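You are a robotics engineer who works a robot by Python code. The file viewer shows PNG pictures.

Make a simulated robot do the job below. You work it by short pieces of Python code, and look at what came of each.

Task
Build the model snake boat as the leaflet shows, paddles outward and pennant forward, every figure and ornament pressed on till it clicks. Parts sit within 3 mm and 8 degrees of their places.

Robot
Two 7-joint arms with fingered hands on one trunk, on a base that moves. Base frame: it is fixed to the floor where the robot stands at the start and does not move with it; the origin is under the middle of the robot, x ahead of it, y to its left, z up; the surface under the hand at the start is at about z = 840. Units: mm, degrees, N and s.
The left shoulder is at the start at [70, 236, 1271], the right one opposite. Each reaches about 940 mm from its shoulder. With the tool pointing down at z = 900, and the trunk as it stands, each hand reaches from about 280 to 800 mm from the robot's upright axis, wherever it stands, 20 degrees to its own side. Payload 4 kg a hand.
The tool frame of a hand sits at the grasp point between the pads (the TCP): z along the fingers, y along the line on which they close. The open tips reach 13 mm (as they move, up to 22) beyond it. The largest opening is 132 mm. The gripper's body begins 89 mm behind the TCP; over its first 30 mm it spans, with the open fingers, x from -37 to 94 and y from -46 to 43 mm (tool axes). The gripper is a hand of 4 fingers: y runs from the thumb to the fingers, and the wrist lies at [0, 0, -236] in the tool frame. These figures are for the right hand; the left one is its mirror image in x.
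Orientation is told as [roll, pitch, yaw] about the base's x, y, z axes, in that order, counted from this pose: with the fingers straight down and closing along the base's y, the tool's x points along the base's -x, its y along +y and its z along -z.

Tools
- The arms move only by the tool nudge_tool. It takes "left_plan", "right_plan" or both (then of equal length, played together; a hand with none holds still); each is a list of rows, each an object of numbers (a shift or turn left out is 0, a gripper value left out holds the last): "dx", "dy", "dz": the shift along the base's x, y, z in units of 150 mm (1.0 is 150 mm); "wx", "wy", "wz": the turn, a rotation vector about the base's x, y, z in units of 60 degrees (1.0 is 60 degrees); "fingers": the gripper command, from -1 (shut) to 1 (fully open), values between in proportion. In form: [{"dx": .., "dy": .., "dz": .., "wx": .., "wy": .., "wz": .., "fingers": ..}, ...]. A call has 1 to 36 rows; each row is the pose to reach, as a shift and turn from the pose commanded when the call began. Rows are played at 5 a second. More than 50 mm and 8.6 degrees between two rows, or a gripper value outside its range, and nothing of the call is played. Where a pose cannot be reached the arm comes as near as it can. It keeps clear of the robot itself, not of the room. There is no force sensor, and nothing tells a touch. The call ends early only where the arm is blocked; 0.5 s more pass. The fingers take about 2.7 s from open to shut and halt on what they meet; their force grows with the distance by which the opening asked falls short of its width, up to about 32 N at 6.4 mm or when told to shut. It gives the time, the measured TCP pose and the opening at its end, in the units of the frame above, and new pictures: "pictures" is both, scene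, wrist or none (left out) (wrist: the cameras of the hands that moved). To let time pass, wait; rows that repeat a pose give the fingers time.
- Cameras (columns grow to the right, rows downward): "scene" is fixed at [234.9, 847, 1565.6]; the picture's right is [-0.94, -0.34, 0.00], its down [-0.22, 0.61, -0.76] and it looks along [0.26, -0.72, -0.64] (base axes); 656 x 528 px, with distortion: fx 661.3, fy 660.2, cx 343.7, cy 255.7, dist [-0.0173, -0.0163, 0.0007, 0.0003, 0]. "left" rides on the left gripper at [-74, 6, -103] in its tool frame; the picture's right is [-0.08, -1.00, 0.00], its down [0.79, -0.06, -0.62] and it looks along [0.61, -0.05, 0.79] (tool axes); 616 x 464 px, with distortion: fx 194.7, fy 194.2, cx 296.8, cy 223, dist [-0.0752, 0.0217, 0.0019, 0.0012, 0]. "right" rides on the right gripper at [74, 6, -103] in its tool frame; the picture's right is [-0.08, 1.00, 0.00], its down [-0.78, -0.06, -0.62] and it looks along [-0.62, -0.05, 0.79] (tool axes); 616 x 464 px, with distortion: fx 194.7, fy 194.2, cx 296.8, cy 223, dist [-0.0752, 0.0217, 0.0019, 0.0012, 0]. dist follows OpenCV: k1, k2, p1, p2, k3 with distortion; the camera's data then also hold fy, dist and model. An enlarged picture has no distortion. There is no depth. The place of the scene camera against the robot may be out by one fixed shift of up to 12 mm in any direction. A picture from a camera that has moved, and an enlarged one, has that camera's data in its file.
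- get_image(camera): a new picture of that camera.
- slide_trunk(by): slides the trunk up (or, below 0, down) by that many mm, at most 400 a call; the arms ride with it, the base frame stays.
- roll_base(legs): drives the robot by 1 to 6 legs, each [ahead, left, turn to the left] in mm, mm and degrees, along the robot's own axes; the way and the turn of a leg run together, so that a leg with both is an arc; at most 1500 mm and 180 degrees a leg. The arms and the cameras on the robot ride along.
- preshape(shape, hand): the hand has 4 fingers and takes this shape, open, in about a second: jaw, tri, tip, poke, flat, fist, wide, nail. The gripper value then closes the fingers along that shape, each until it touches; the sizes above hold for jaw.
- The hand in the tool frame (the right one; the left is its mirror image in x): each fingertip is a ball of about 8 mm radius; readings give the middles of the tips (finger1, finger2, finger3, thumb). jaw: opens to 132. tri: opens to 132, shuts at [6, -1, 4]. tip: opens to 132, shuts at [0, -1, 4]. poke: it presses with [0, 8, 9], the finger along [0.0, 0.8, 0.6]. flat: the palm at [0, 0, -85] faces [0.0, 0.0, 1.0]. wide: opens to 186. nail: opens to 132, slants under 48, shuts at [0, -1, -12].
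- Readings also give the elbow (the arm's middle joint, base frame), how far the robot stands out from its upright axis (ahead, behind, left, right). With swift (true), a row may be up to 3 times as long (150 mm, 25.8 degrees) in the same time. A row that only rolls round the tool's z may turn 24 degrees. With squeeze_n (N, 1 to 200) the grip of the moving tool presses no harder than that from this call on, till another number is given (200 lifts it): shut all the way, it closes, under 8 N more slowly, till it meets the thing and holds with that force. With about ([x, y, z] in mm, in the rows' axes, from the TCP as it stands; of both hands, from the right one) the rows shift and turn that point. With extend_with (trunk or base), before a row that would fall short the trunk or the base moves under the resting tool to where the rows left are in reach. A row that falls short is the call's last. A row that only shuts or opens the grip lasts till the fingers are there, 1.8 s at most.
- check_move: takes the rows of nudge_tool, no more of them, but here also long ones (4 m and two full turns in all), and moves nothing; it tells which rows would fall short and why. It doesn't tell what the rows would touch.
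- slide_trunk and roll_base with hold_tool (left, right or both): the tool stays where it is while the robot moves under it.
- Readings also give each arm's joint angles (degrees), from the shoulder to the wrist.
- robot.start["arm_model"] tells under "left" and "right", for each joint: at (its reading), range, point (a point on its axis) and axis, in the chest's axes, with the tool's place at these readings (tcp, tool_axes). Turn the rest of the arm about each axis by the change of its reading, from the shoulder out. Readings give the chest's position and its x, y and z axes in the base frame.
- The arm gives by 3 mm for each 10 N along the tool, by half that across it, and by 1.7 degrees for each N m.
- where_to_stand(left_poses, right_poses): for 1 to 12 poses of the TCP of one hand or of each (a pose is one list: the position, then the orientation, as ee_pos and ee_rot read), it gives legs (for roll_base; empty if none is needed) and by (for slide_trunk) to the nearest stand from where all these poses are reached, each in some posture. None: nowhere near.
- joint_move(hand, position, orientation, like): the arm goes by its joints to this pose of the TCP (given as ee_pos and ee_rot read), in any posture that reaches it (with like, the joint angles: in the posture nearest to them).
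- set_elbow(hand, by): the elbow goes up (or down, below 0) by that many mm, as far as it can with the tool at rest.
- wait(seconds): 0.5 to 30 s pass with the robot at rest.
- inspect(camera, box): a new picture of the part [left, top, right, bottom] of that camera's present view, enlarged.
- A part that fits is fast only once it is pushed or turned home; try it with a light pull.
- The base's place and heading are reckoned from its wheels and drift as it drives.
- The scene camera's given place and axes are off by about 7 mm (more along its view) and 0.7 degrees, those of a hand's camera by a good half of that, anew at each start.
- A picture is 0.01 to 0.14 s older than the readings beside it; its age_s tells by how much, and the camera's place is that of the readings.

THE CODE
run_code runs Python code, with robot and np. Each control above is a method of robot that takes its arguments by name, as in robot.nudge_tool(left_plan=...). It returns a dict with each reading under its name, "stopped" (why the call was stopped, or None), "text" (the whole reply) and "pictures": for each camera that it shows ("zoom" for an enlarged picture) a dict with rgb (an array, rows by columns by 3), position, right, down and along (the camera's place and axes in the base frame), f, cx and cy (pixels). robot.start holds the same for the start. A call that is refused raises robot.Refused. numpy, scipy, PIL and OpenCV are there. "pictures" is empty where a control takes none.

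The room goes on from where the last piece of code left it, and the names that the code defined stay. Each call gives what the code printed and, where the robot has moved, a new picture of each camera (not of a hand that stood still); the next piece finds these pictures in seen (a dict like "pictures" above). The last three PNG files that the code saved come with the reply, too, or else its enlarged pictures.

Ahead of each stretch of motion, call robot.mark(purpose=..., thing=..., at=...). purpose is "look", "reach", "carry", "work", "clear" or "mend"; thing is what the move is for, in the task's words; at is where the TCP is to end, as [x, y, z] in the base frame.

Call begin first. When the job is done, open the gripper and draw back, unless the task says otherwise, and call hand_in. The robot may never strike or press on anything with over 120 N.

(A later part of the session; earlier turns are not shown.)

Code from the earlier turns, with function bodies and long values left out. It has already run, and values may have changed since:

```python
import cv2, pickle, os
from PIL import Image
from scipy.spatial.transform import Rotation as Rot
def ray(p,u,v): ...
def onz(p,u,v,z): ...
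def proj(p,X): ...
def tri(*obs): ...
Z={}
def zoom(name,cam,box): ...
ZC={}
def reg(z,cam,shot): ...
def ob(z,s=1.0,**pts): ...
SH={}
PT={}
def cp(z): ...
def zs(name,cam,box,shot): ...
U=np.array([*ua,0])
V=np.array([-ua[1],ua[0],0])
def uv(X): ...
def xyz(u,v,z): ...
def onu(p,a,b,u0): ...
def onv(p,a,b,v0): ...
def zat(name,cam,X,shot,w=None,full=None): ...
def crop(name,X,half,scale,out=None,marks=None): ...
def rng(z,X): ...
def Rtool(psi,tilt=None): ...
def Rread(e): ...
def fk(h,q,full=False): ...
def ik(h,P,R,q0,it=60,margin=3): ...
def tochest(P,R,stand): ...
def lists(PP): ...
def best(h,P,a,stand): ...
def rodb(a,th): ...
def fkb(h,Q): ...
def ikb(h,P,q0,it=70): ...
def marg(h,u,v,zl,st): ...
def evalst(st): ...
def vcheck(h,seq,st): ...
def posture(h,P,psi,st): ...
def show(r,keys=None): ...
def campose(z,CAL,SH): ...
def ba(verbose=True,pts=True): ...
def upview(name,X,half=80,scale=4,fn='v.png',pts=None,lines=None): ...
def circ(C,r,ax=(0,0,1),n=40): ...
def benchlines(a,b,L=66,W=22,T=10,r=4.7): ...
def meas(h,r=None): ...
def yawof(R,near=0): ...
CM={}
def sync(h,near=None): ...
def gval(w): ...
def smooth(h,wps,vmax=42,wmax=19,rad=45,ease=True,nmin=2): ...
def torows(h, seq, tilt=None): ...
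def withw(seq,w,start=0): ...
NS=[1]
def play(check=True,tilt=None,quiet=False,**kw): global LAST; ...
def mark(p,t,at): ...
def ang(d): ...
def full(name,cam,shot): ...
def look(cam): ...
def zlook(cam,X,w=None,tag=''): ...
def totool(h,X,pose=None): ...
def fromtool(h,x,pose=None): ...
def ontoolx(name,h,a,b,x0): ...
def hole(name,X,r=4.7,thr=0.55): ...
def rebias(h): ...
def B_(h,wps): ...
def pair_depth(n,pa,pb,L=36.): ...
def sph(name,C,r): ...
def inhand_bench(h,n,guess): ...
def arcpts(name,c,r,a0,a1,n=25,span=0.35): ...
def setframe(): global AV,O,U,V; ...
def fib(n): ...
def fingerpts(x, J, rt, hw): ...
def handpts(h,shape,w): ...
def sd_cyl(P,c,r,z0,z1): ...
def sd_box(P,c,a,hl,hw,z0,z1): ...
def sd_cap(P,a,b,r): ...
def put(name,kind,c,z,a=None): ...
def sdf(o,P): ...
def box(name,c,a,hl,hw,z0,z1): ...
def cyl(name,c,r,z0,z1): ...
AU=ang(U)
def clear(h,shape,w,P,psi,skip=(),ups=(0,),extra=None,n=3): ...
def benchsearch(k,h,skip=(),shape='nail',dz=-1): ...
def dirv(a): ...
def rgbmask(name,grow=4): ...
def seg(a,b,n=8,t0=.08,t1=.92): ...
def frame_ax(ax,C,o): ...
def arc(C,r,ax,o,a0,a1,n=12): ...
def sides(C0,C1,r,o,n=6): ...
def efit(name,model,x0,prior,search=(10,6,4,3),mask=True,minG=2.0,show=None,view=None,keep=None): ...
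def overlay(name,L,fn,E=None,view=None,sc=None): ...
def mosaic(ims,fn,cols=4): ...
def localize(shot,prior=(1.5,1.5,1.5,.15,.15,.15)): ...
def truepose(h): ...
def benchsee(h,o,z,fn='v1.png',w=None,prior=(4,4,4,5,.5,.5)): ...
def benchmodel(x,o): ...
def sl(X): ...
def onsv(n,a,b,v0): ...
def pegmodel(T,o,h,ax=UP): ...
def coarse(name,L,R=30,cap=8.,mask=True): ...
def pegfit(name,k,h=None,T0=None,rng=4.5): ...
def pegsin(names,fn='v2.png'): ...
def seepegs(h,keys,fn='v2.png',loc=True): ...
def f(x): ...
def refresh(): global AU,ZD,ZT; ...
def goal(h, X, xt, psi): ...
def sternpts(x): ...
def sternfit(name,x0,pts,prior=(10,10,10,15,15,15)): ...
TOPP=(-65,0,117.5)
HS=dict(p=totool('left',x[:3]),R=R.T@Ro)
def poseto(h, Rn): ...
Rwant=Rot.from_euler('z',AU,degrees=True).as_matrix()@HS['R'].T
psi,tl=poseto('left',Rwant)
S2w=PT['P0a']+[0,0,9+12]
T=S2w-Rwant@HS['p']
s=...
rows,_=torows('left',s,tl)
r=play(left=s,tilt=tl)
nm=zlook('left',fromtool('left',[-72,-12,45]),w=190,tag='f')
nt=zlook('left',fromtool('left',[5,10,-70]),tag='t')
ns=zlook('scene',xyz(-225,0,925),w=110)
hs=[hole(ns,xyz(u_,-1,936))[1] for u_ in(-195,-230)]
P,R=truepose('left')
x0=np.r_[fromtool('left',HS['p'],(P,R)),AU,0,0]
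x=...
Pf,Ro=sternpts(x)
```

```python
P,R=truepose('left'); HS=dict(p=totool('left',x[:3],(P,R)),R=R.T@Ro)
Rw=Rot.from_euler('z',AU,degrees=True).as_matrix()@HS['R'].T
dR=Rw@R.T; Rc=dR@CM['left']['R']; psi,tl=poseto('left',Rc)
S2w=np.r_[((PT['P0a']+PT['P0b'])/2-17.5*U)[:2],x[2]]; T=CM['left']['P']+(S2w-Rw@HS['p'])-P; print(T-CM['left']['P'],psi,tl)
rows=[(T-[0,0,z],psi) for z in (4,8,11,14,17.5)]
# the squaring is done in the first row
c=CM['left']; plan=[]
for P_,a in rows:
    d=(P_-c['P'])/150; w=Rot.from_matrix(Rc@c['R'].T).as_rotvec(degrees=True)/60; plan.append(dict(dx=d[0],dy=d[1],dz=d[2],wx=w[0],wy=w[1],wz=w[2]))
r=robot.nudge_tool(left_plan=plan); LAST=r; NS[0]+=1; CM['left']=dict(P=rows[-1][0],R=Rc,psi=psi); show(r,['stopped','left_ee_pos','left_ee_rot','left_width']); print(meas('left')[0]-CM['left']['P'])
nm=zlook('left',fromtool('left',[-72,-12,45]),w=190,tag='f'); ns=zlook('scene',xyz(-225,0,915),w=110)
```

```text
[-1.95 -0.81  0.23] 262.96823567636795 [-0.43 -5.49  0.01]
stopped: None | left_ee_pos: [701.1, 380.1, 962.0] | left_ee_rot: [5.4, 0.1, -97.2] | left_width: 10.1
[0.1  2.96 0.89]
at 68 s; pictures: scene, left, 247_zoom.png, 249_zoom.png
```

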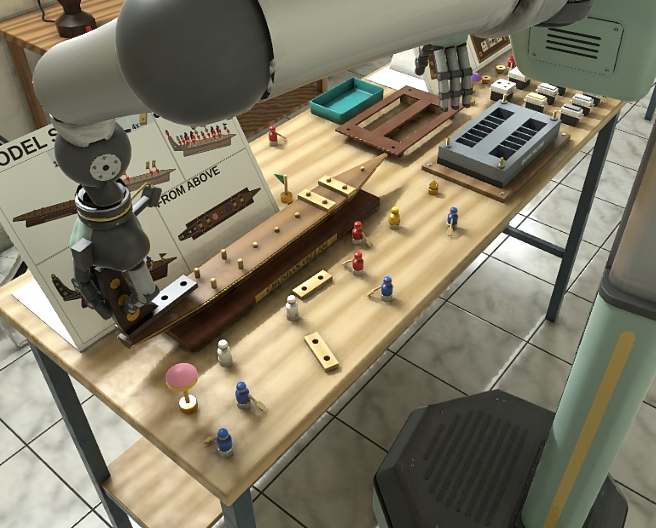

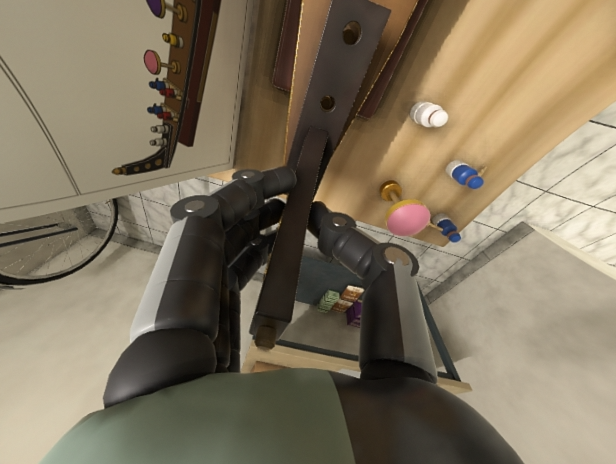

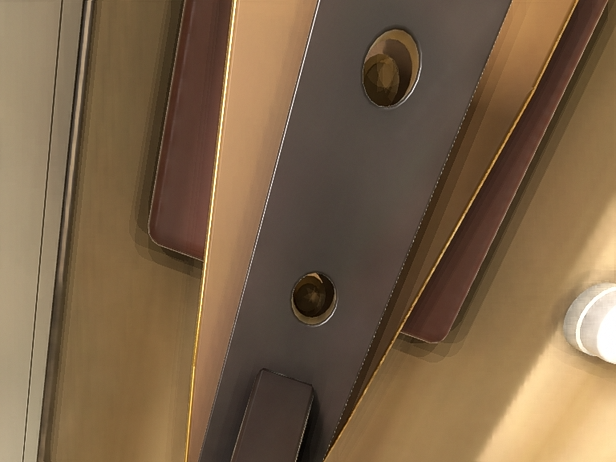

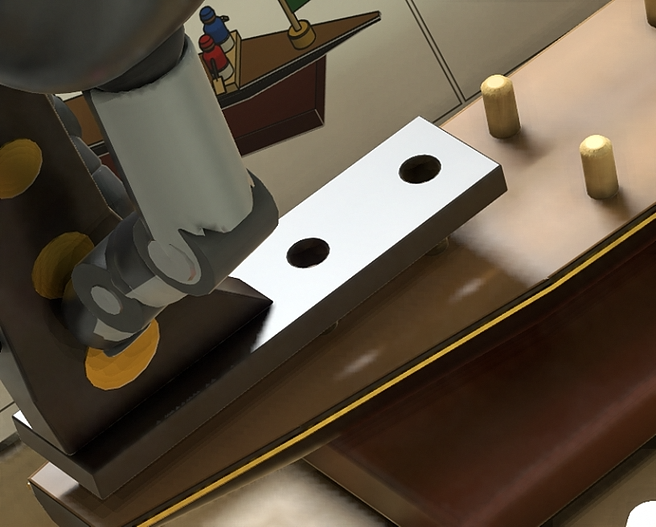

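```python
nt=zlook('left',fromtool('left',[5,10,-70]),tag='t')
nh=zlook('left',xyz(-195,0,918),tag='h1'); nh2=zlook('left',xyz(-230,0,918),tag='h2')
hs=[hole(ns,onz(cp(ns),a,b,922))[1] for a,b in((420,169),(308,252))]; print(hs)
```

```text
[array([419.48, 168.76]), array([307.51, 252.39])]
at 68 s; pictures: 251_zoom.png, 252_zoom.png, 253_zoom.png
```

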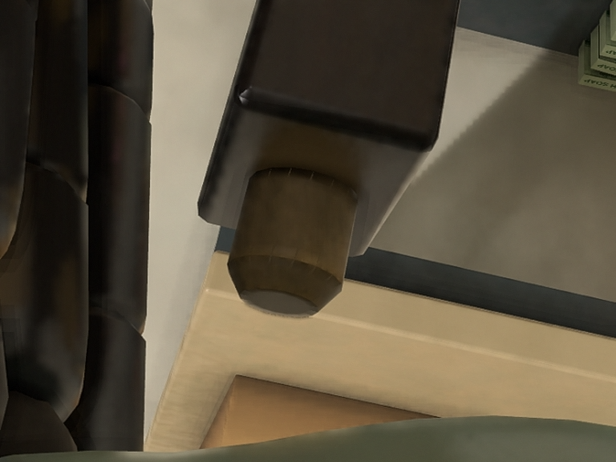

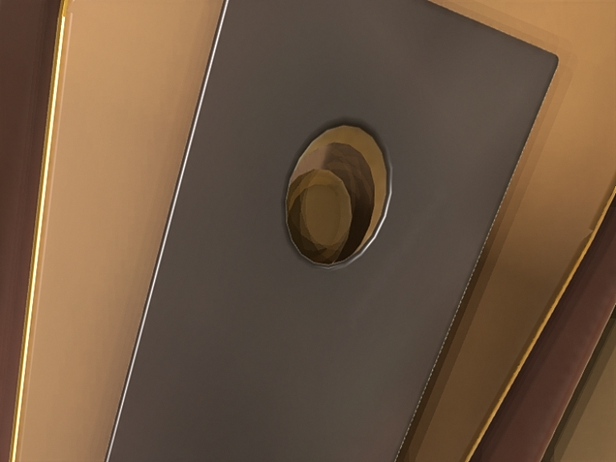

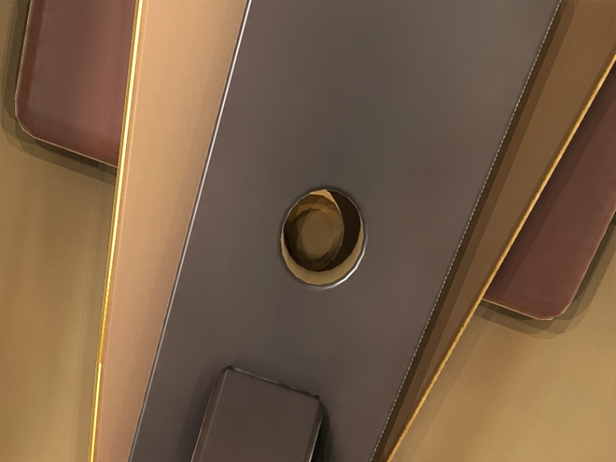

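```python
ob(nh,1.5,P0b=(322,214)); ob(nh2,1.5,P0a=(317,238)); localize(ZC[nm][1],prior=(1.5,1.5,1.2,.15,.15,.15))
P,R=truepose('left'); x0=np.r_[fromtool('left',HS['p'],(P,R)),AU,0,0]
x=sternfit(nm,x0,[(nh,(35,0,0),338.5,196,1.2),(nh2,(0,0,0),323.5,237.5,1.2),(nt,TOPP,277,303,10),(ns,(35,0,0),*hs[0],.8),(ns,(0,0,0),*hs[1],.8),(ns,(47.5,15,0),419,116,2),(ns,(47.5,-15,0),501,164,2),(ns,(-75,-15,-9),104,499,3)])
Pf,Ro=sternpts(x); print(x[3]-AU,x[4:],'holes',uv(Pf(35,0,0)),uv(Pf(0,0,0)),'bottoms',uv(Pf(35,0,-9)),uv(Pf(0,0,-9)),'aft',uv(Pf(-75,0,-9)),'pegs',uv(PT['P0b']),uv(PT['P0a']))
print(uv(P),P-CM['left']['P'])
```

```text
localize lm32 [ 1.38 -0.56 -1.87 -0.01 -0.04  0.01] res {'P0b': [-0.5, 0.5], 'P0a': [0.5, -0.9]}
res [ 0.5 -2.8 -2.1  3.4 -0.8  1.8  1.2  0.5  0.8  1.7 -0.4 -0.9  0.1  1.  -0.4  1.8]
-0.10741704751050918 [-0.48 -2.94] holes [-194.45   -0.37  924.06] [-229.41   -0.3   922.26] bottoms [-193.99   -0.44  915.07] [-228.95   -0.38  913.27] aft [-303.85   -0.24  909.43] pegs [-194.73   -0.    914.53] [-229.77   -0.22  914.81]
[-291.81   -2.55  960.13] [ 1.53  2.39 -0.98]
at 68 s; pictures: none, as the robot has not moved
```

```python
def rawplay(h,poses,**kw):
    global LAST
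    c=CM[h]; plan=[]
    for q in poses:
        d=(np.array(q[0])-c['P'])/150; w=Rot.from_matrix(q[1]@c['R'].T).as_rotvec(degrees=True)/60; row=dict(dx=d[0],dy=d[1],dz=d[2],wx=w[0],wy=w[1],wz=w[2])
        if len(q)>2 and q[2] is not None: row['fingers']=gval(q[2])
        plan.append({k:float(v) for k,v in row.items()})
    r=robot.nudge_tool(**{h+'_plan':plan},**kw); LAST=r; NS[0]+=1; CM[h]=dict(P=np.array(poses[-1][0],float),R=poses[-1][1],psi=yawof(poses[-1][1],c['psi']))
    print(h,'t',r['time_s'],'stopped',r['stopped'],'pos',r[h+'_ee_pos'],'meas-cmd',meas(h)[0]-CM[h]['P'],'rot',r[h+'_ee_rot'],'w',r[h+'_width'])
    if r['stopped']: print(r['text']); raise RuntimeError('stopped')
    return r
HS=dict(p=totool('left',x[:3],(P,R)),R=R.T@Ro)
Rw=Rot.from_euler('z',AU,degrees=True).as_matrix()@HS['R'].T; Rc=Rw@R.T@CM['left']['R']
mid_t=totool('left',Pf(17.5,0,-9),(P,R)); mid_w=np.r_[((PT['P0a']+PT['P0b'])/2)[:2],Pf(17.5,0,-9)[2]]+0.3*V
T=CM['left']['P']+(mid_w-Rw@mid_t)-P; print(T-CM['left']['P'])
r=rawplay('left',[(T-[0,0,z],Rc) for z in (0,2,4,6.5)])
nh=zlook('left',xyz(-212,0,918),w=140,tag='h1'); ns=zlook('scene',xyz(-225,0,915),w=110)
```

```text
[-0.52 -1.6   4.03]
left t 68.8 stopped None pos [701.8, 378.4, 961.6] meas-cmd [1.31 2.86 2.95] rot [6.6, 2.8, -96.9] w 10.7
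at 69 s; pictures: scene, 256_zoom.png, 258_zoom.png
```

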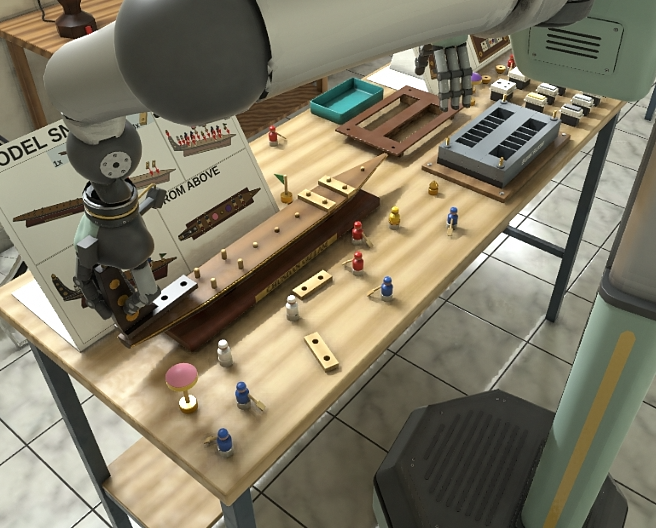

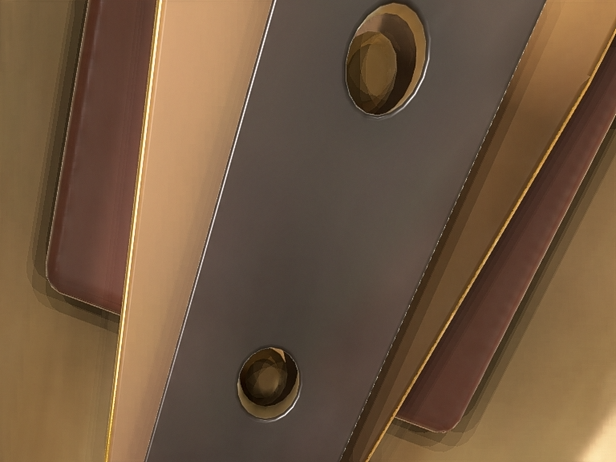

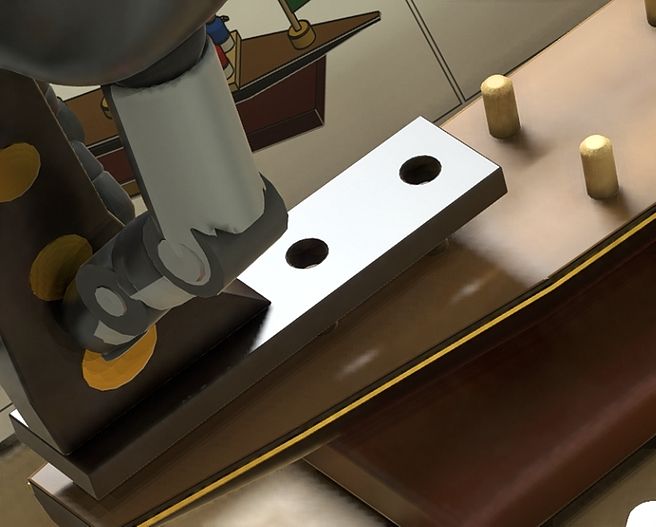

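```python
nh=zlook('left',xyz(-195,0,918),tag='h1'); nh2=zlook('left',xyz(-230,0,918),tag='h2')
SH[ZC[nh][1]]=np.array([0.3,-0.5,-1.8,0,0,0])
def enh(n,c,half=100,sc=5):
    im=Z[n]['rgb'][int(c[1]-half):int(c[1]+half),int(c[0]-half):int(c[0]+half)].astype(float); im=np.clip((im/im.max())**0.6*300,0,255).astype(np.uint8)
    return cv2.resize(im,None,fx=sc,fy=sc,interpolation=cv2.INTER_CUBIC)
c1=proj(cp(nh),xyz(-194.5,0,920)); c2=proj(cp(nh2),xyz(-230,0,920)); print(c1,c2,uv(cp(nh)['position']))
Image.fromarray(np.hstack([enh(nh,c1,100,4),enh(nh2,c2,100,4)])).save('v1.png')
upview(ns,np.array([400,230]),130,4,'v2.png',lines=pegmodel(PT['P0b'],cp(ns)['position'],16)+pegmodel(PT['P0a'],cp(ns)['position'],16)+[circ(Pf(35,0,-9),4.75),circ(Pf(0,0,-9),4.75),np.array([Pf(47.5,-15,-9),Pf(-75,-15,-9)])])
```

```text
[317.76 167.96] [303.24 245.97] [-211.9     7.81 1056.34]
at 69 s; pictures: v1.png, v2.png
```

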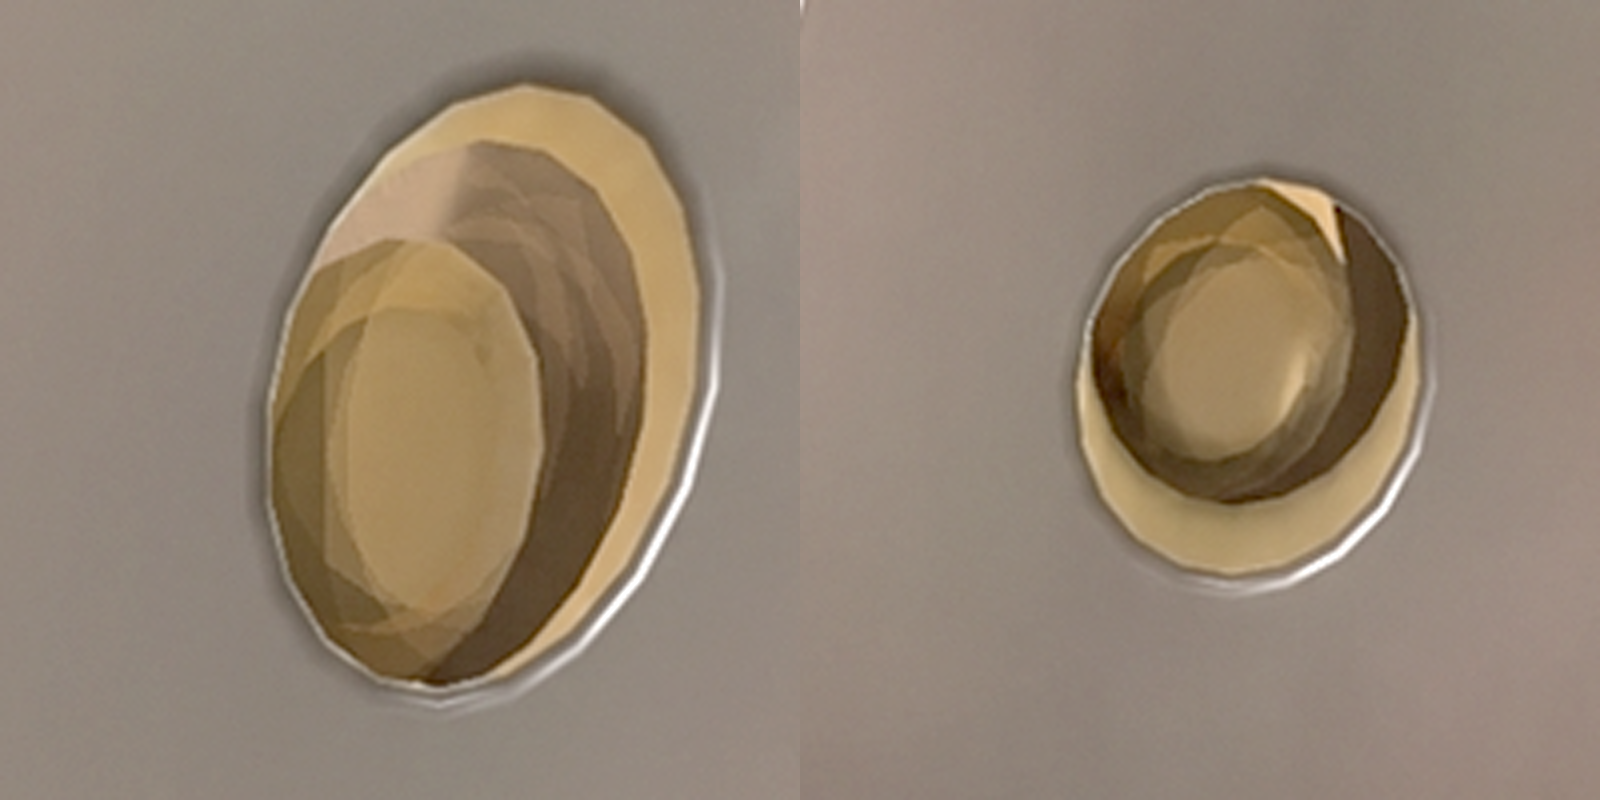

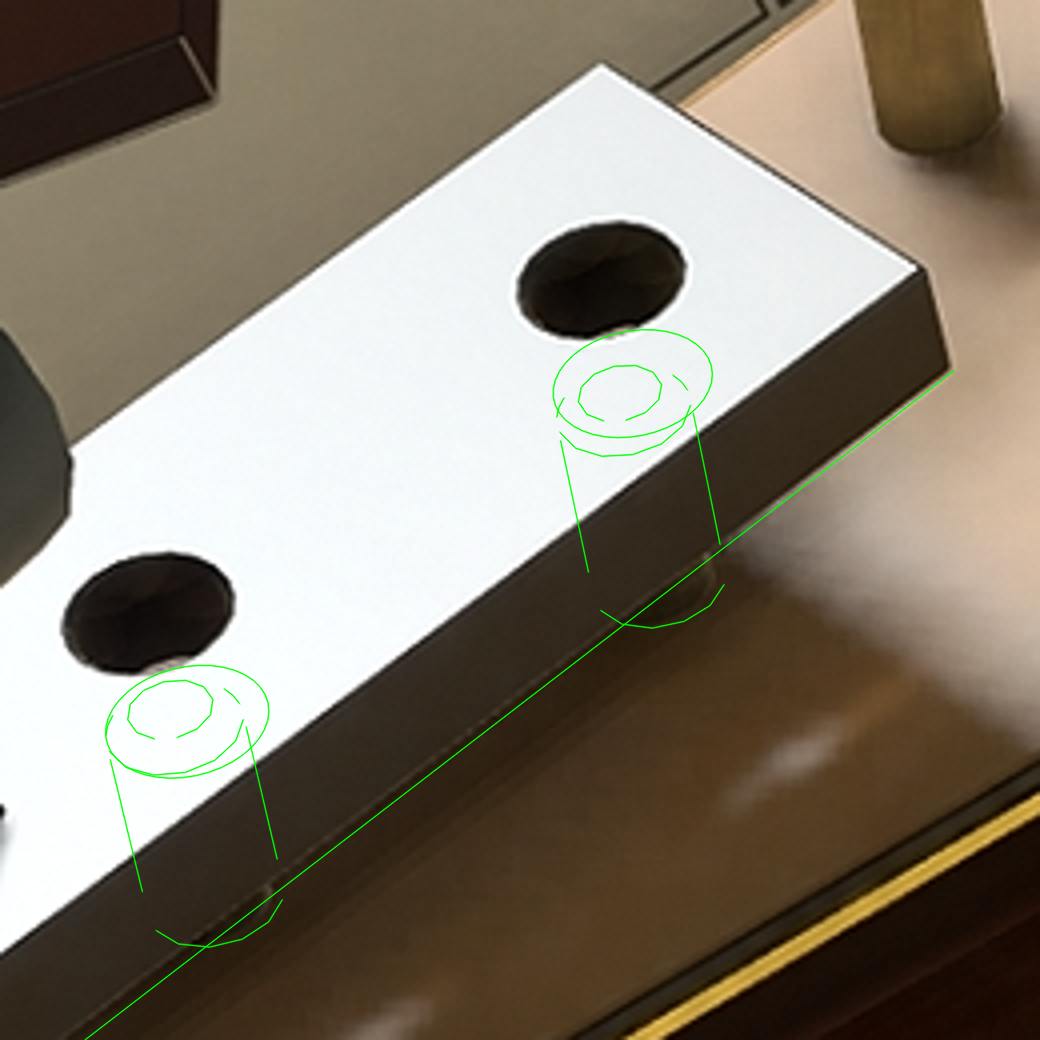

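```python
T=CM['left']['P']+1.4*V-1.0*U; Rc=CM['left']['R']
r=rawplay('left',[(T+[0,0,1],Rc),(T,Rc),(T-[0,0,1.5],Rc)])
def sternlook():
    global nh,nh2,ns
    nh=zlook('left',xyz(-195,0,918),tag='h1'); nh2=zlook('left',xyz(-230,0,918),tag='h2'); ns=zlook('scene',xyz(-225,0,915),w=110)
    c1=proj(cp(nh),xyz(-194.5,0,920)); c2=proj(cp(nh2),xyz(-230,0,920))
    Image.fromarray(np.hstack([enh(nh,c1,100,3),enh(nh2,c2,100,3)])).save('v1.png'); overlay(ns,[],'v2.png',sc=1)
sternlook()
```

```text
left t 69.8 stopped None pos [703.9, 379.1, 959.8] meas-cmd [1.76 3.07 2.65] rot [6.6, 2.8, -97.0] w 11.4
at 70 s; pictures: scene, v1.png, v2.png
```

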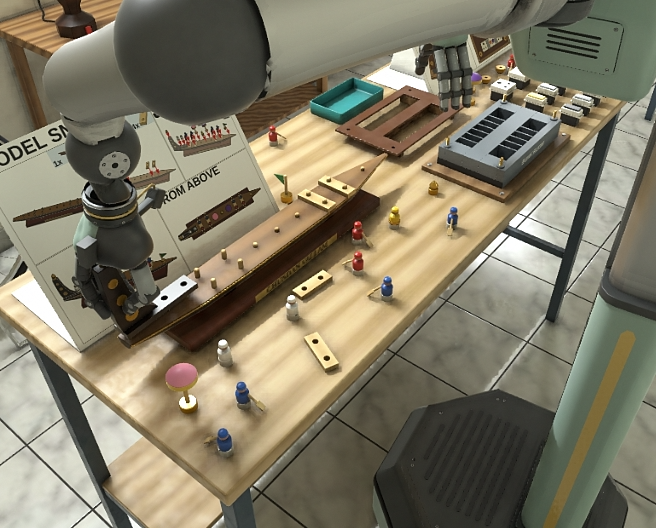

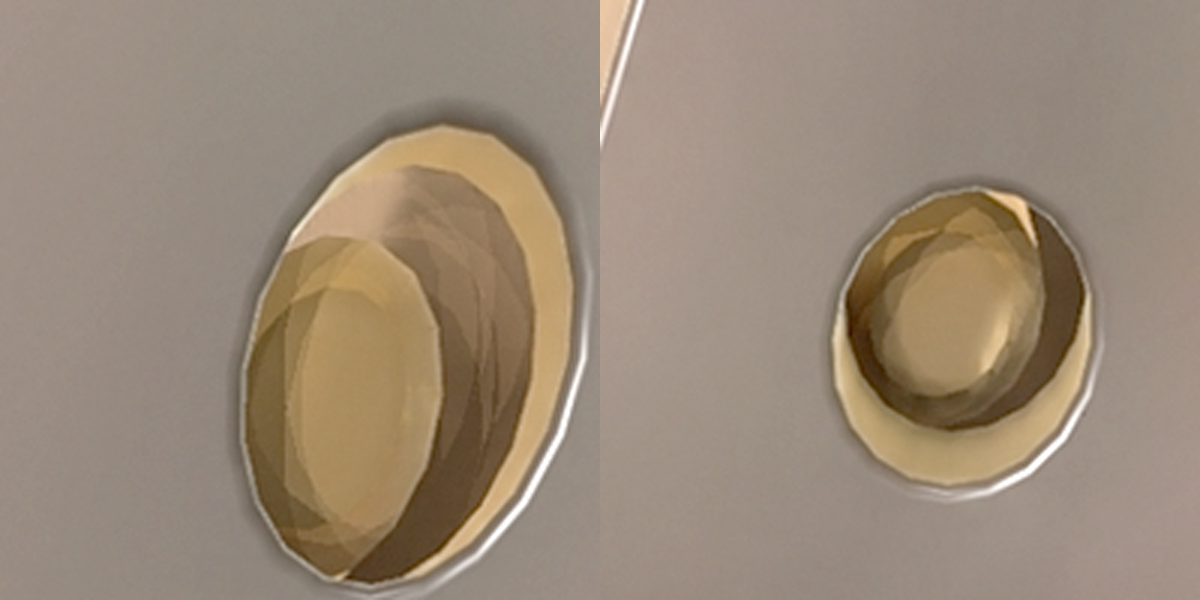

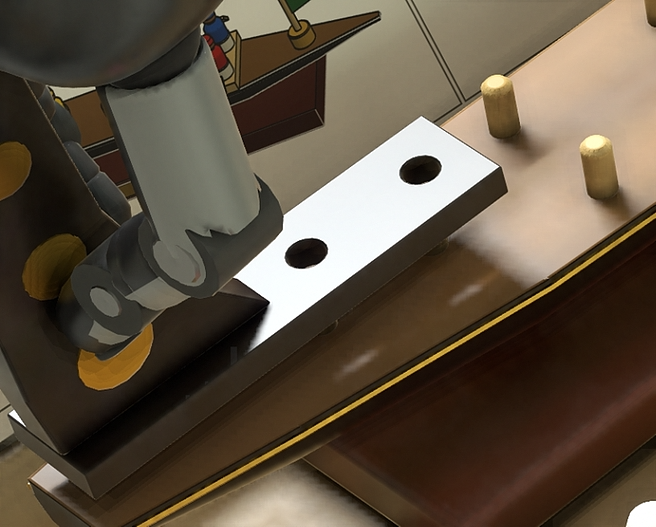

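```python
mark('mend','stern piece',xyz(-291,0,965))
T=CM['left']['P']+[0,0,8]
r=rawplay('left',[(T-[0,0,3],Rc),(T,Rc)])
sternlook(); nt=zlook('left',fromtool('left',[5,10,-70]),tag='t'); overlay(nt,[],'v3.png',sc=1)
```

```text
left t 70.6 stopped None pos [702.0, 377.3, 964.7] meas-cmd [-0.14  1.27 -0.45] rot [6.6, 2.8, -97.1] w 9.7
at 71 s; pictures: scene, left, v1.png, v2.png, v3.png
```

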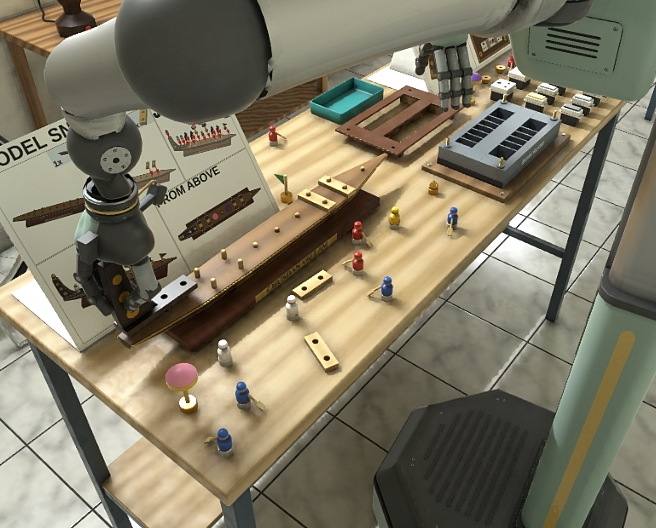

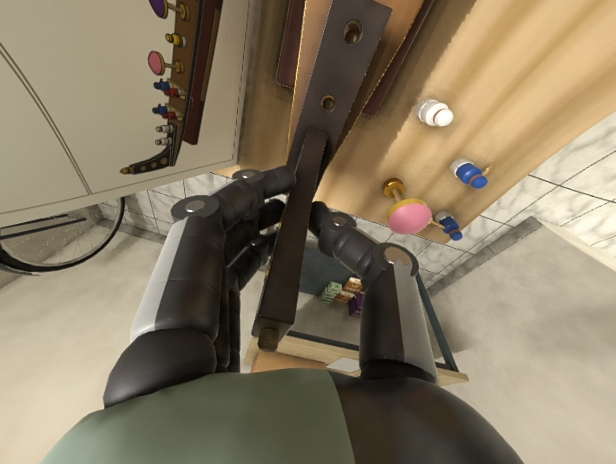

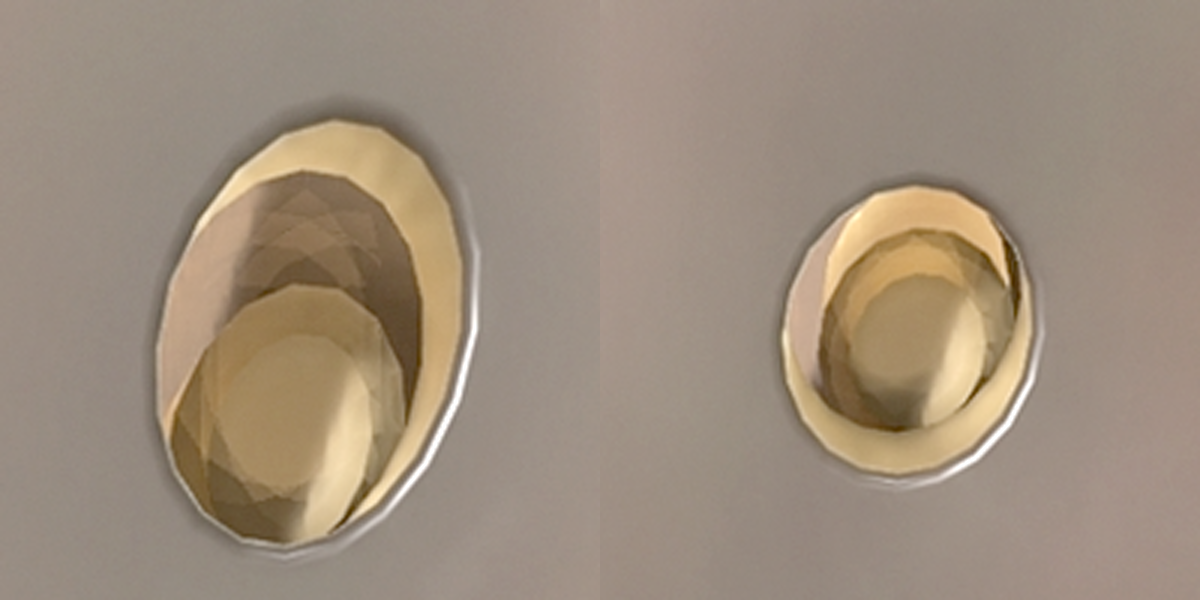

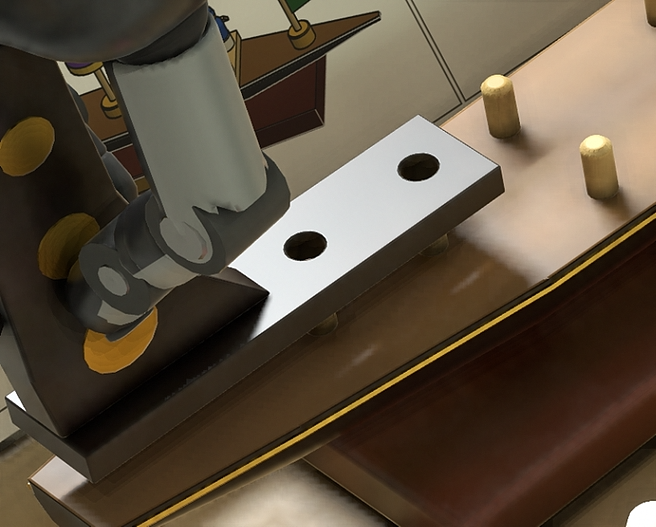

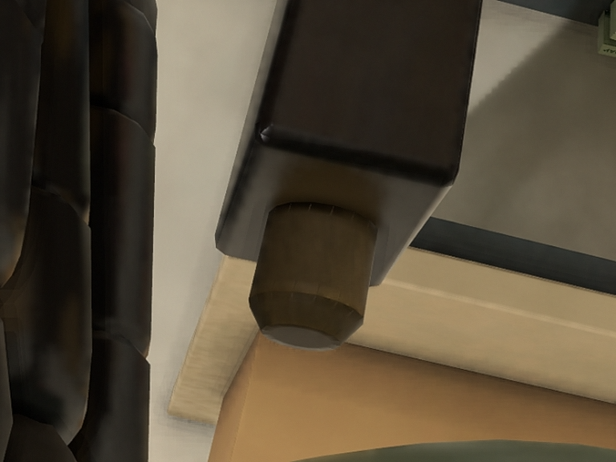

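```python
def crop2px(n,Xc,a,b,sc=3,half=100,second=False):
    c=proj(cp(n),Xc); return ((a-(2*half*sc if second else 0)+.5)/sc-.5+int(c[0]-half),(b+.5)/sc-.5+int(c[1]-half))
sh=ZC[nh][1]; SH.pop(sh,None)
X1,X2=xyz(-194.5,0,920),xyz(-230,0,920)
h1=crop2px(nh,X1,311,333); p1=crop2px(nh,X1,283,448); h2=crop2px(nh2,X2,908,329,second=True); p2=crop2px(nh2,X2,918,342,second=True)
hs=[hole(ns,onz(cp(ns),a,b,924))[1] for a,b in((418,167),(305,245))]
ob(nh,1.5,P0b=p1); ob(nh2,1.5,P0a=p2); localize(sh,prior=(1.5,1.5,1.2,.15,.15,.15))
P,R=truepose('left'); x0=np.r_[fromtool('left',HS['p'],(P,R)),AU,0,0]
x=sternfit(nm,x0,[(nh,(35,0,0),*h1,.6),(nh2,(0,0,0),*h2,.6),(nt,TOPP,303,338,10),(ns,(35,0,0),*hs[0],1.5),(ns,(0,0,0),*hs[1],1.5),(ns,(47.5,15,0),418,114,2),(ns,(47.5,-15,0),499,166,2),(ns,(-75,-15,-9),94,482,2)])
Pf,Ro=sternpts(x); print(x[3]-AU,x[4:],'holes',uv(Pf(35,0,0)),uv(Pf(0,0,0)),'bottoms',uv(Pf(35,0,-9)),uv(Pf(0,0,-9)),'aft',uv(Pf(-75,0,-9)),'pegs',uv(PT['P0b']),uv(PT['P0a']))
overlay(nh,[circ(Pf(35,0,z),4.75,Ro[:,2]) for z in(0,-9)]+[circ(PT['P0b']-[0,0,1.5],4),circ(PT['P0b'],2.5)],'v1.png',view=(200,50,420,270))
overlay(nh2,[circ(Pf(0,0,z),4.75,Ro[:,2]) for z in(0,-9)]+[circ(PT['P0a']-[0,0,1.5],4),circ(PT['P0a'],2.5)],'v2.png',view=(220,150,420,350))
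```

```text
localize lm35 [ 0.4  -2.36  1.33 -0.05 -0.01  0.03] res {'P0b': [-0.2, -0.7], 'P0a': [0.1, 0.9]}
res [-0.6  0.7 -0.1 -0.1  0.2 -1.1  2.3 -0.9  1.9 -1.7  0.8 -1.   2.  -0.1  0.5 -0.6]
-0.11336137031497628 [0.87 0.78] holes [-193.15    0.82  923.65] [-228.15    0.89  924.13] bottoms [-193.27    0.95  914.65] [-228.27    1.02  915.13] aft [-303.26    1.17  916.15] pegs [-194.73   -0.    914.53] [-229.77   -0.22  914.81]
at 71 s; pictures: v1.png, v2.png
```

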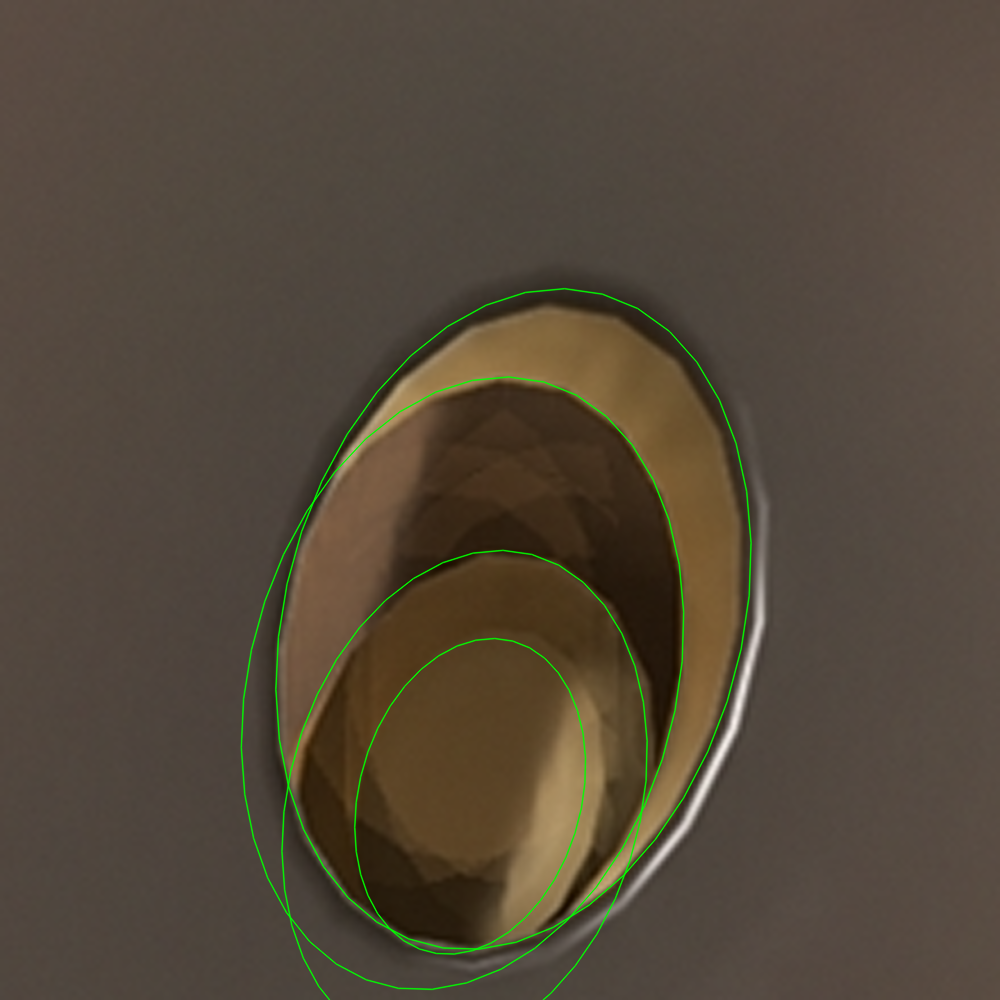

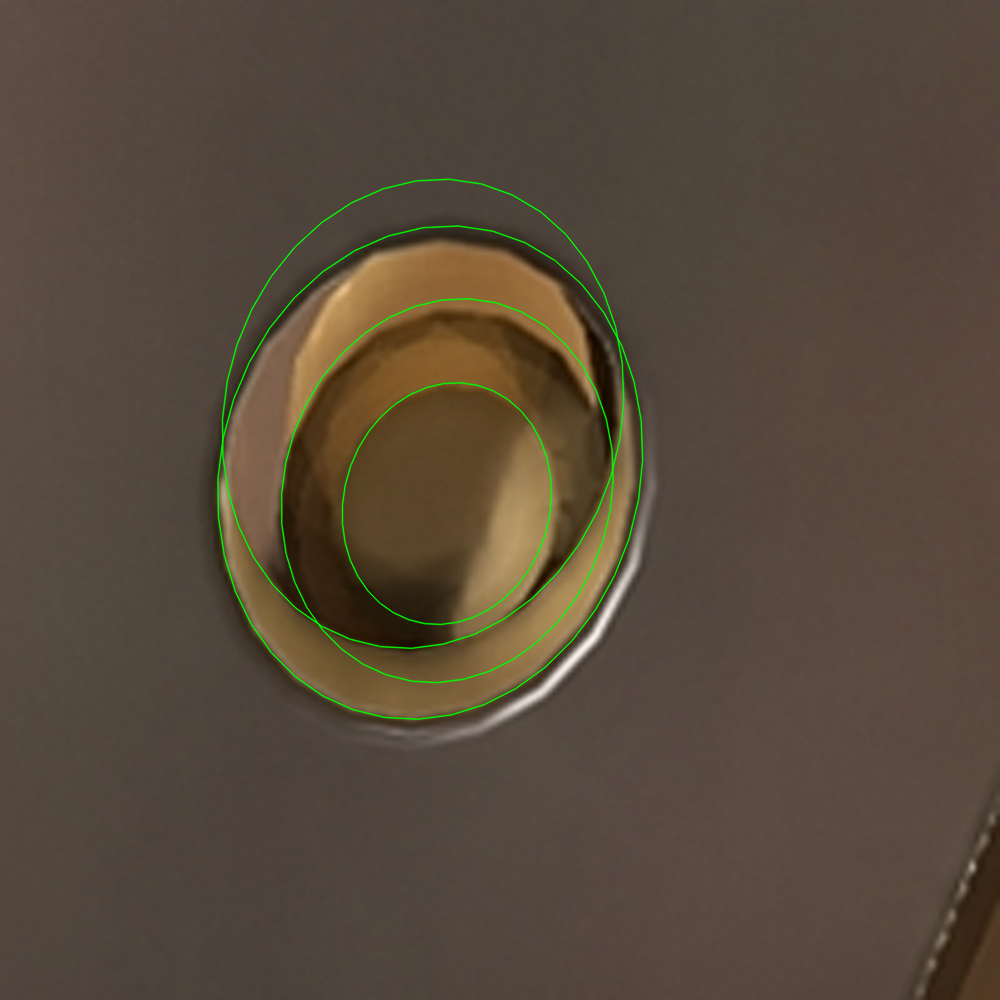

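```python
T=CM['left']['P']-1.5*U-1.1*V+[0,0,1.5]
r=rawplay('left',[(CM['left']['P']+[0,0,1.5],Rc),(T,Rc)])
sternlook()
```

```text
left t 71.4 stopped None pos [702.3, 379.9, 966.7] meas-cmd [0.72 2.09 0.05] rot [6.5, 2.8, -97.1] w 10.8
at 71 s; pictures: scene, v1.png, v2.png
```

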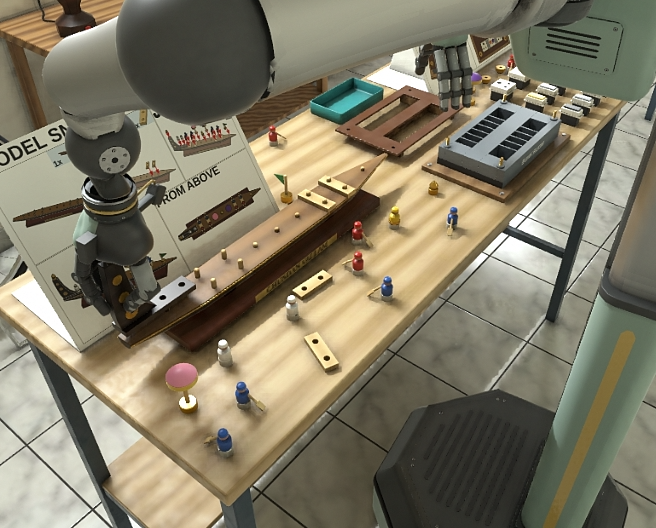

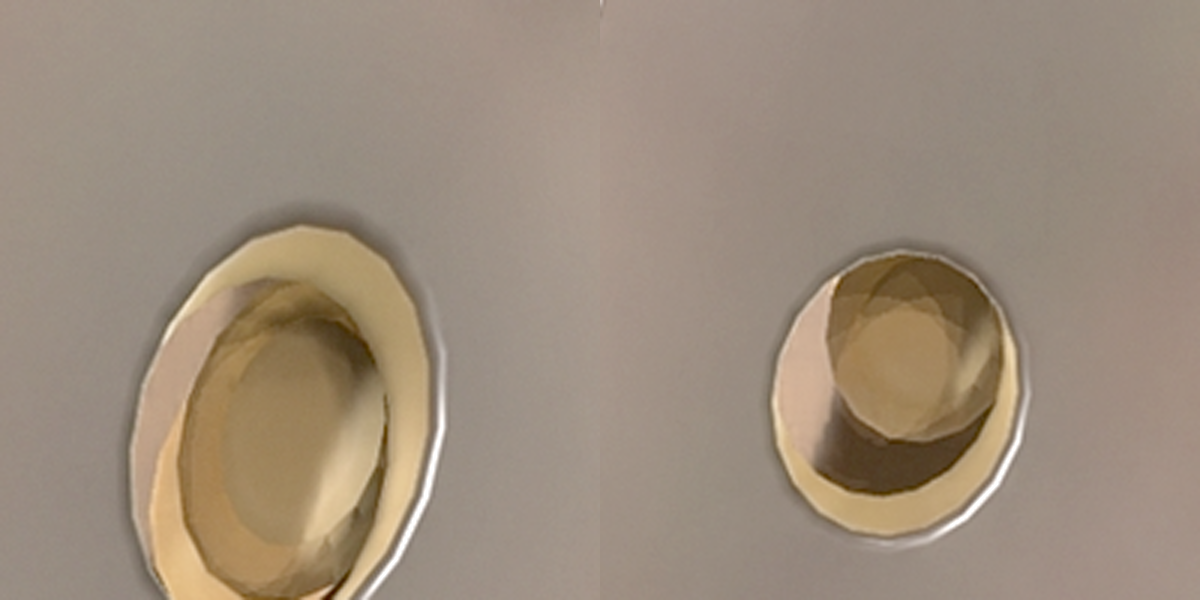

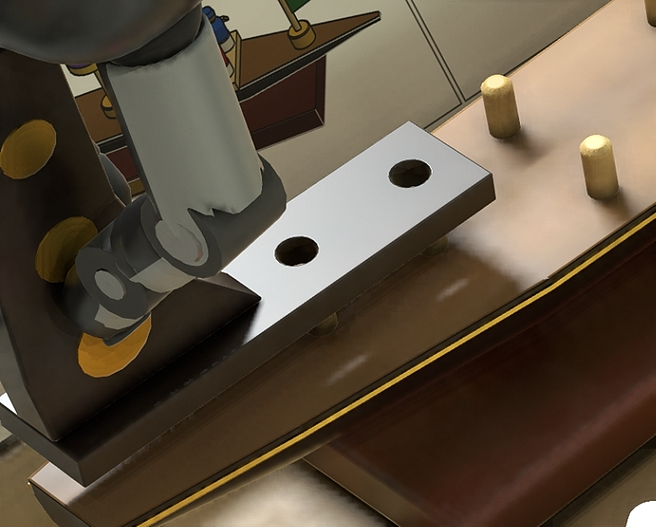

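```python
Rc=Rot.from_rotvec(-np.radians(2.9)*V).as_matrix()@CM['left']['R']
print('front goes up by',((Rot.from_rotvec(-np.radians(2.9)*V).as_matrix()@(95*U))[2]))
T=CM['left']['P']-1.5*V
r=rawplay('left',[(CM['left']['P'],Rc),(T,Rc)])
sternlook()
```

```text
front goes up by 4.806329307287764
left t 72.3 stopped None pos [701.2, 379.5, 965.4] meas-cmd [ 1.04  1.21 -1.25] rot [5.9, 0.4, -97.0] w 9.9
at 72 s; pictures: scene, v1.png, v2.png
```

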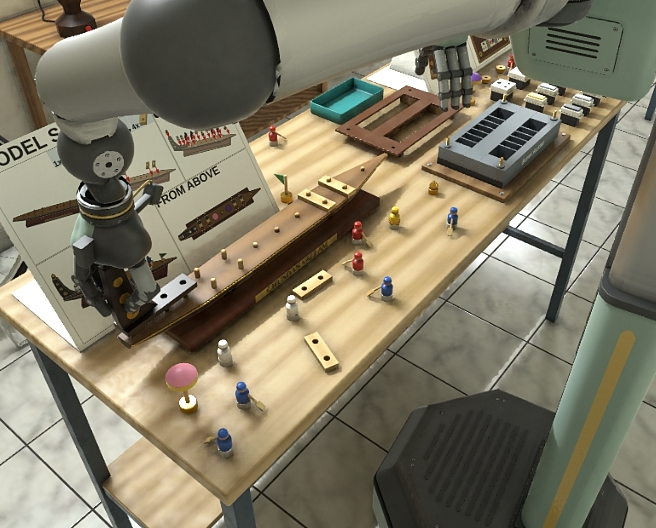

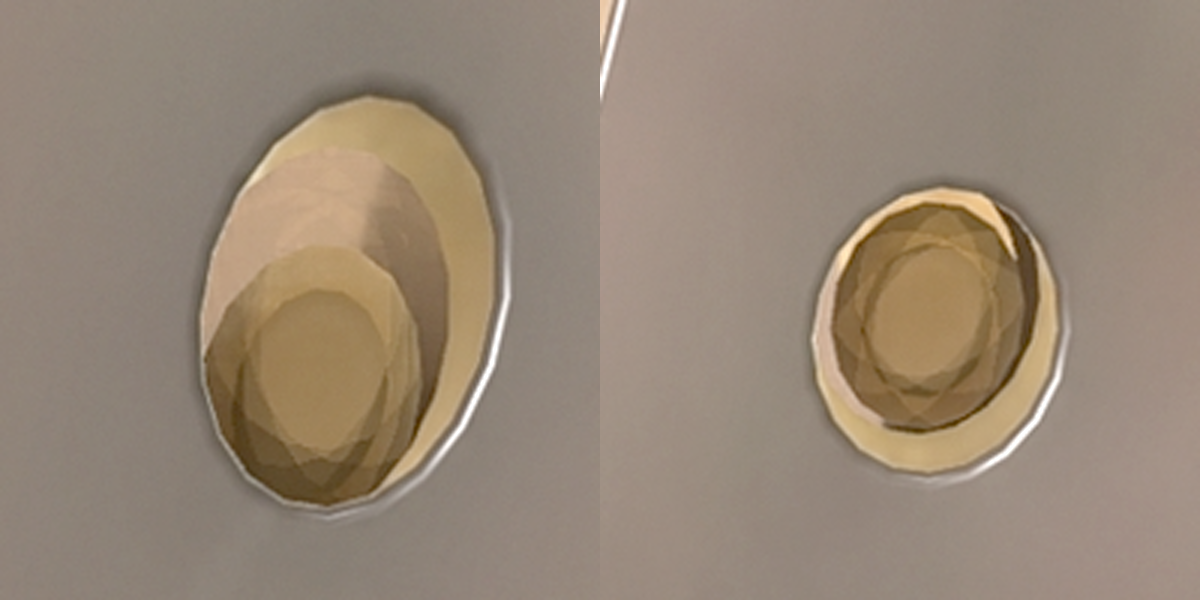

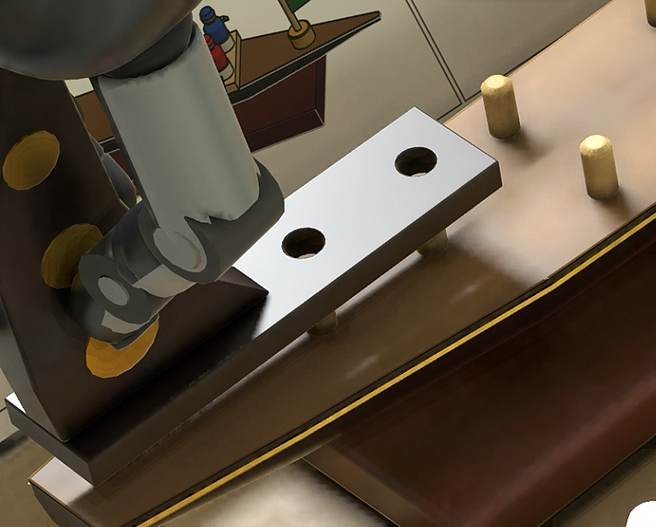

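```python
def sternpose(h1,p1,h2,p2,sc):
    global x,Pf,Ro
    sh=ZC[nh][1]; SH.pop(sh,None)
    h1=crop2px(nh,X1,*h1); p1=crop2px(nh,X1,*p1); h2=crop2px(nh2,X2,*h2,second=True); p2=crop2px(nh2,X2,*p2,second=True)
    hs=[hole(ns,onz(cp(ns),a,b,924))[1] for a,b in sc[:2]]
    ob(nh,1.5,P0b=p1); ob(nh2,1.5,P0a=p2); localize(sh,prior=(1.5,1.5,1.2,.15,.15,.15))
    x=sternfit(nm,x,[(nh,(35,0,0),*h1,.6),(nh2,(0,0,0),*h2,.6),(ns,(35,0,0),*hs[0],1.5),(ns,(0,0,0),*hs[1],1.5),(ns,(47.5,15,0),*sc[2],2),(ns,(47.5,-15,0),*sc[3],2),(ns,(-75,-15,-9),*sc[4],2)],prior=(10,10,10,15,1.5,15))
    Pf,Ro=sternpts(x); print(x[3]-AU,x[4:],'bottoms-peg',uv(Pf(35,0,-9))-uv(PT['P0b']),uv(Pf(0,0,-9))-uv(PT['P0a']))
    a=overlay(nh,[circ(Pf(35,0,z),4.65,Ro[:,2]) for z in(0,-9)]+[circ(PT['P0b']-[0,0,1.5],4),circ(PT['P0b'],2.5)],None,view=(220,50,440,270),sc=3)
    b=overlay(nh2,[circ(Pf(0,0,z),4.65,Ro[:,2]) for z in(0,-9)]+[circ(PT['P0a']-[0,0,1.5],4),circ(PT['P0a'],2.5)],None,view=(210,130,430,350),sc=3); Image.fromarray(np.hstack([a,b])).save('v1.png')
sternpose((347,303),(301,410),(937,330),(929,315),[(416,161),(303,243),(415,107),(499,160),(93,486)])
```

```text
localize lm37 [ 0.83 -1.32  2.1  -0.03 -0.02  0.04] res {'P0b': [-0.3, -1.1], 'P0a': [0.2, 1.3]}
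res [-0.5  1.8 -0.2 -1.4  2.5 -1.5  2.1 -2.   0.7 -1.7  0.9 -1.1  2.1 -1.2]
0.2655061949248818 [ 1.39 -0.67] bottoms-peg [0.93 0.28 3.39] [0.98 0.33 2.71]
at 72 s; pictures: v1.png
```

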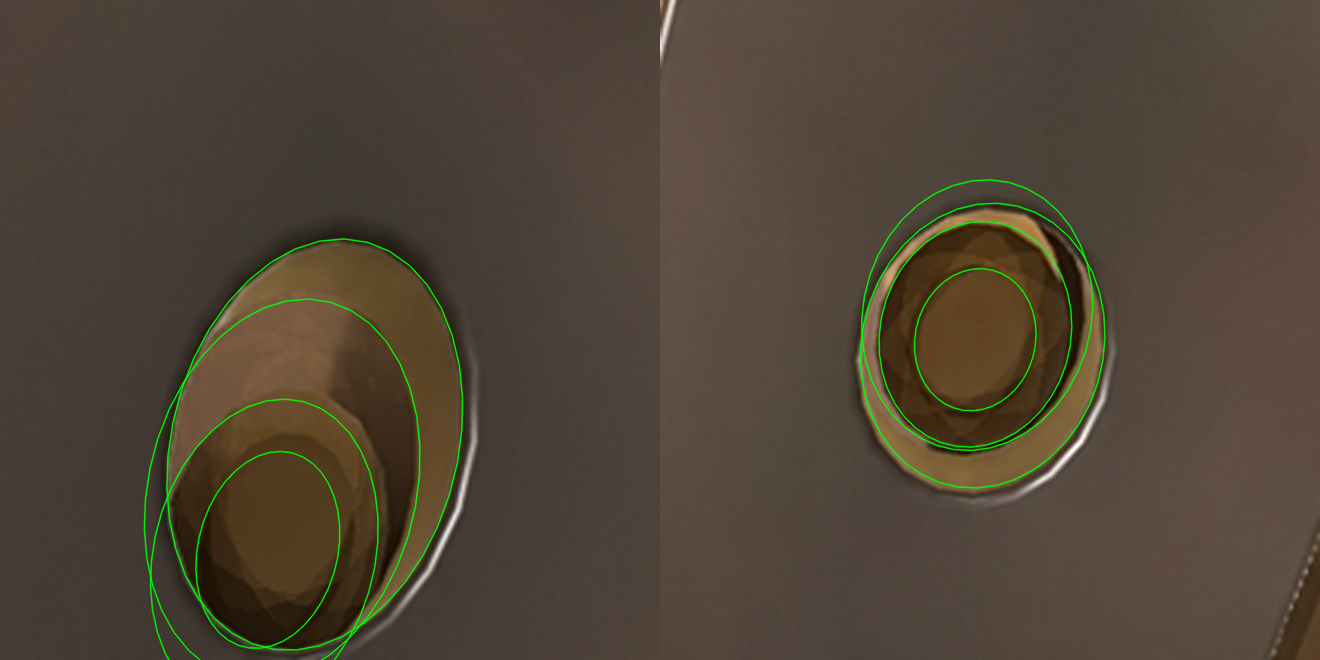

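```python
mark('carry','stern piece',xyz(-291,0,948))
T=CM['left']['P']-0.85*U-0.35*V
r=rawplay('left',[(T,Rc),(T-[0,0,2],Rc),(T-[0,0,5],Rc),(T-[0,0,8.5],Rc)])
sternlook()
```

```text
left t 73.6 stopped None pos [700.7, 380.1, 958.3] meas-cmd [0.59 0.89 0.15] rot [5.9, 0.4, -97.0] w 9.8
at 74 s; pictures: scene, left, v1.png, v2.png
```

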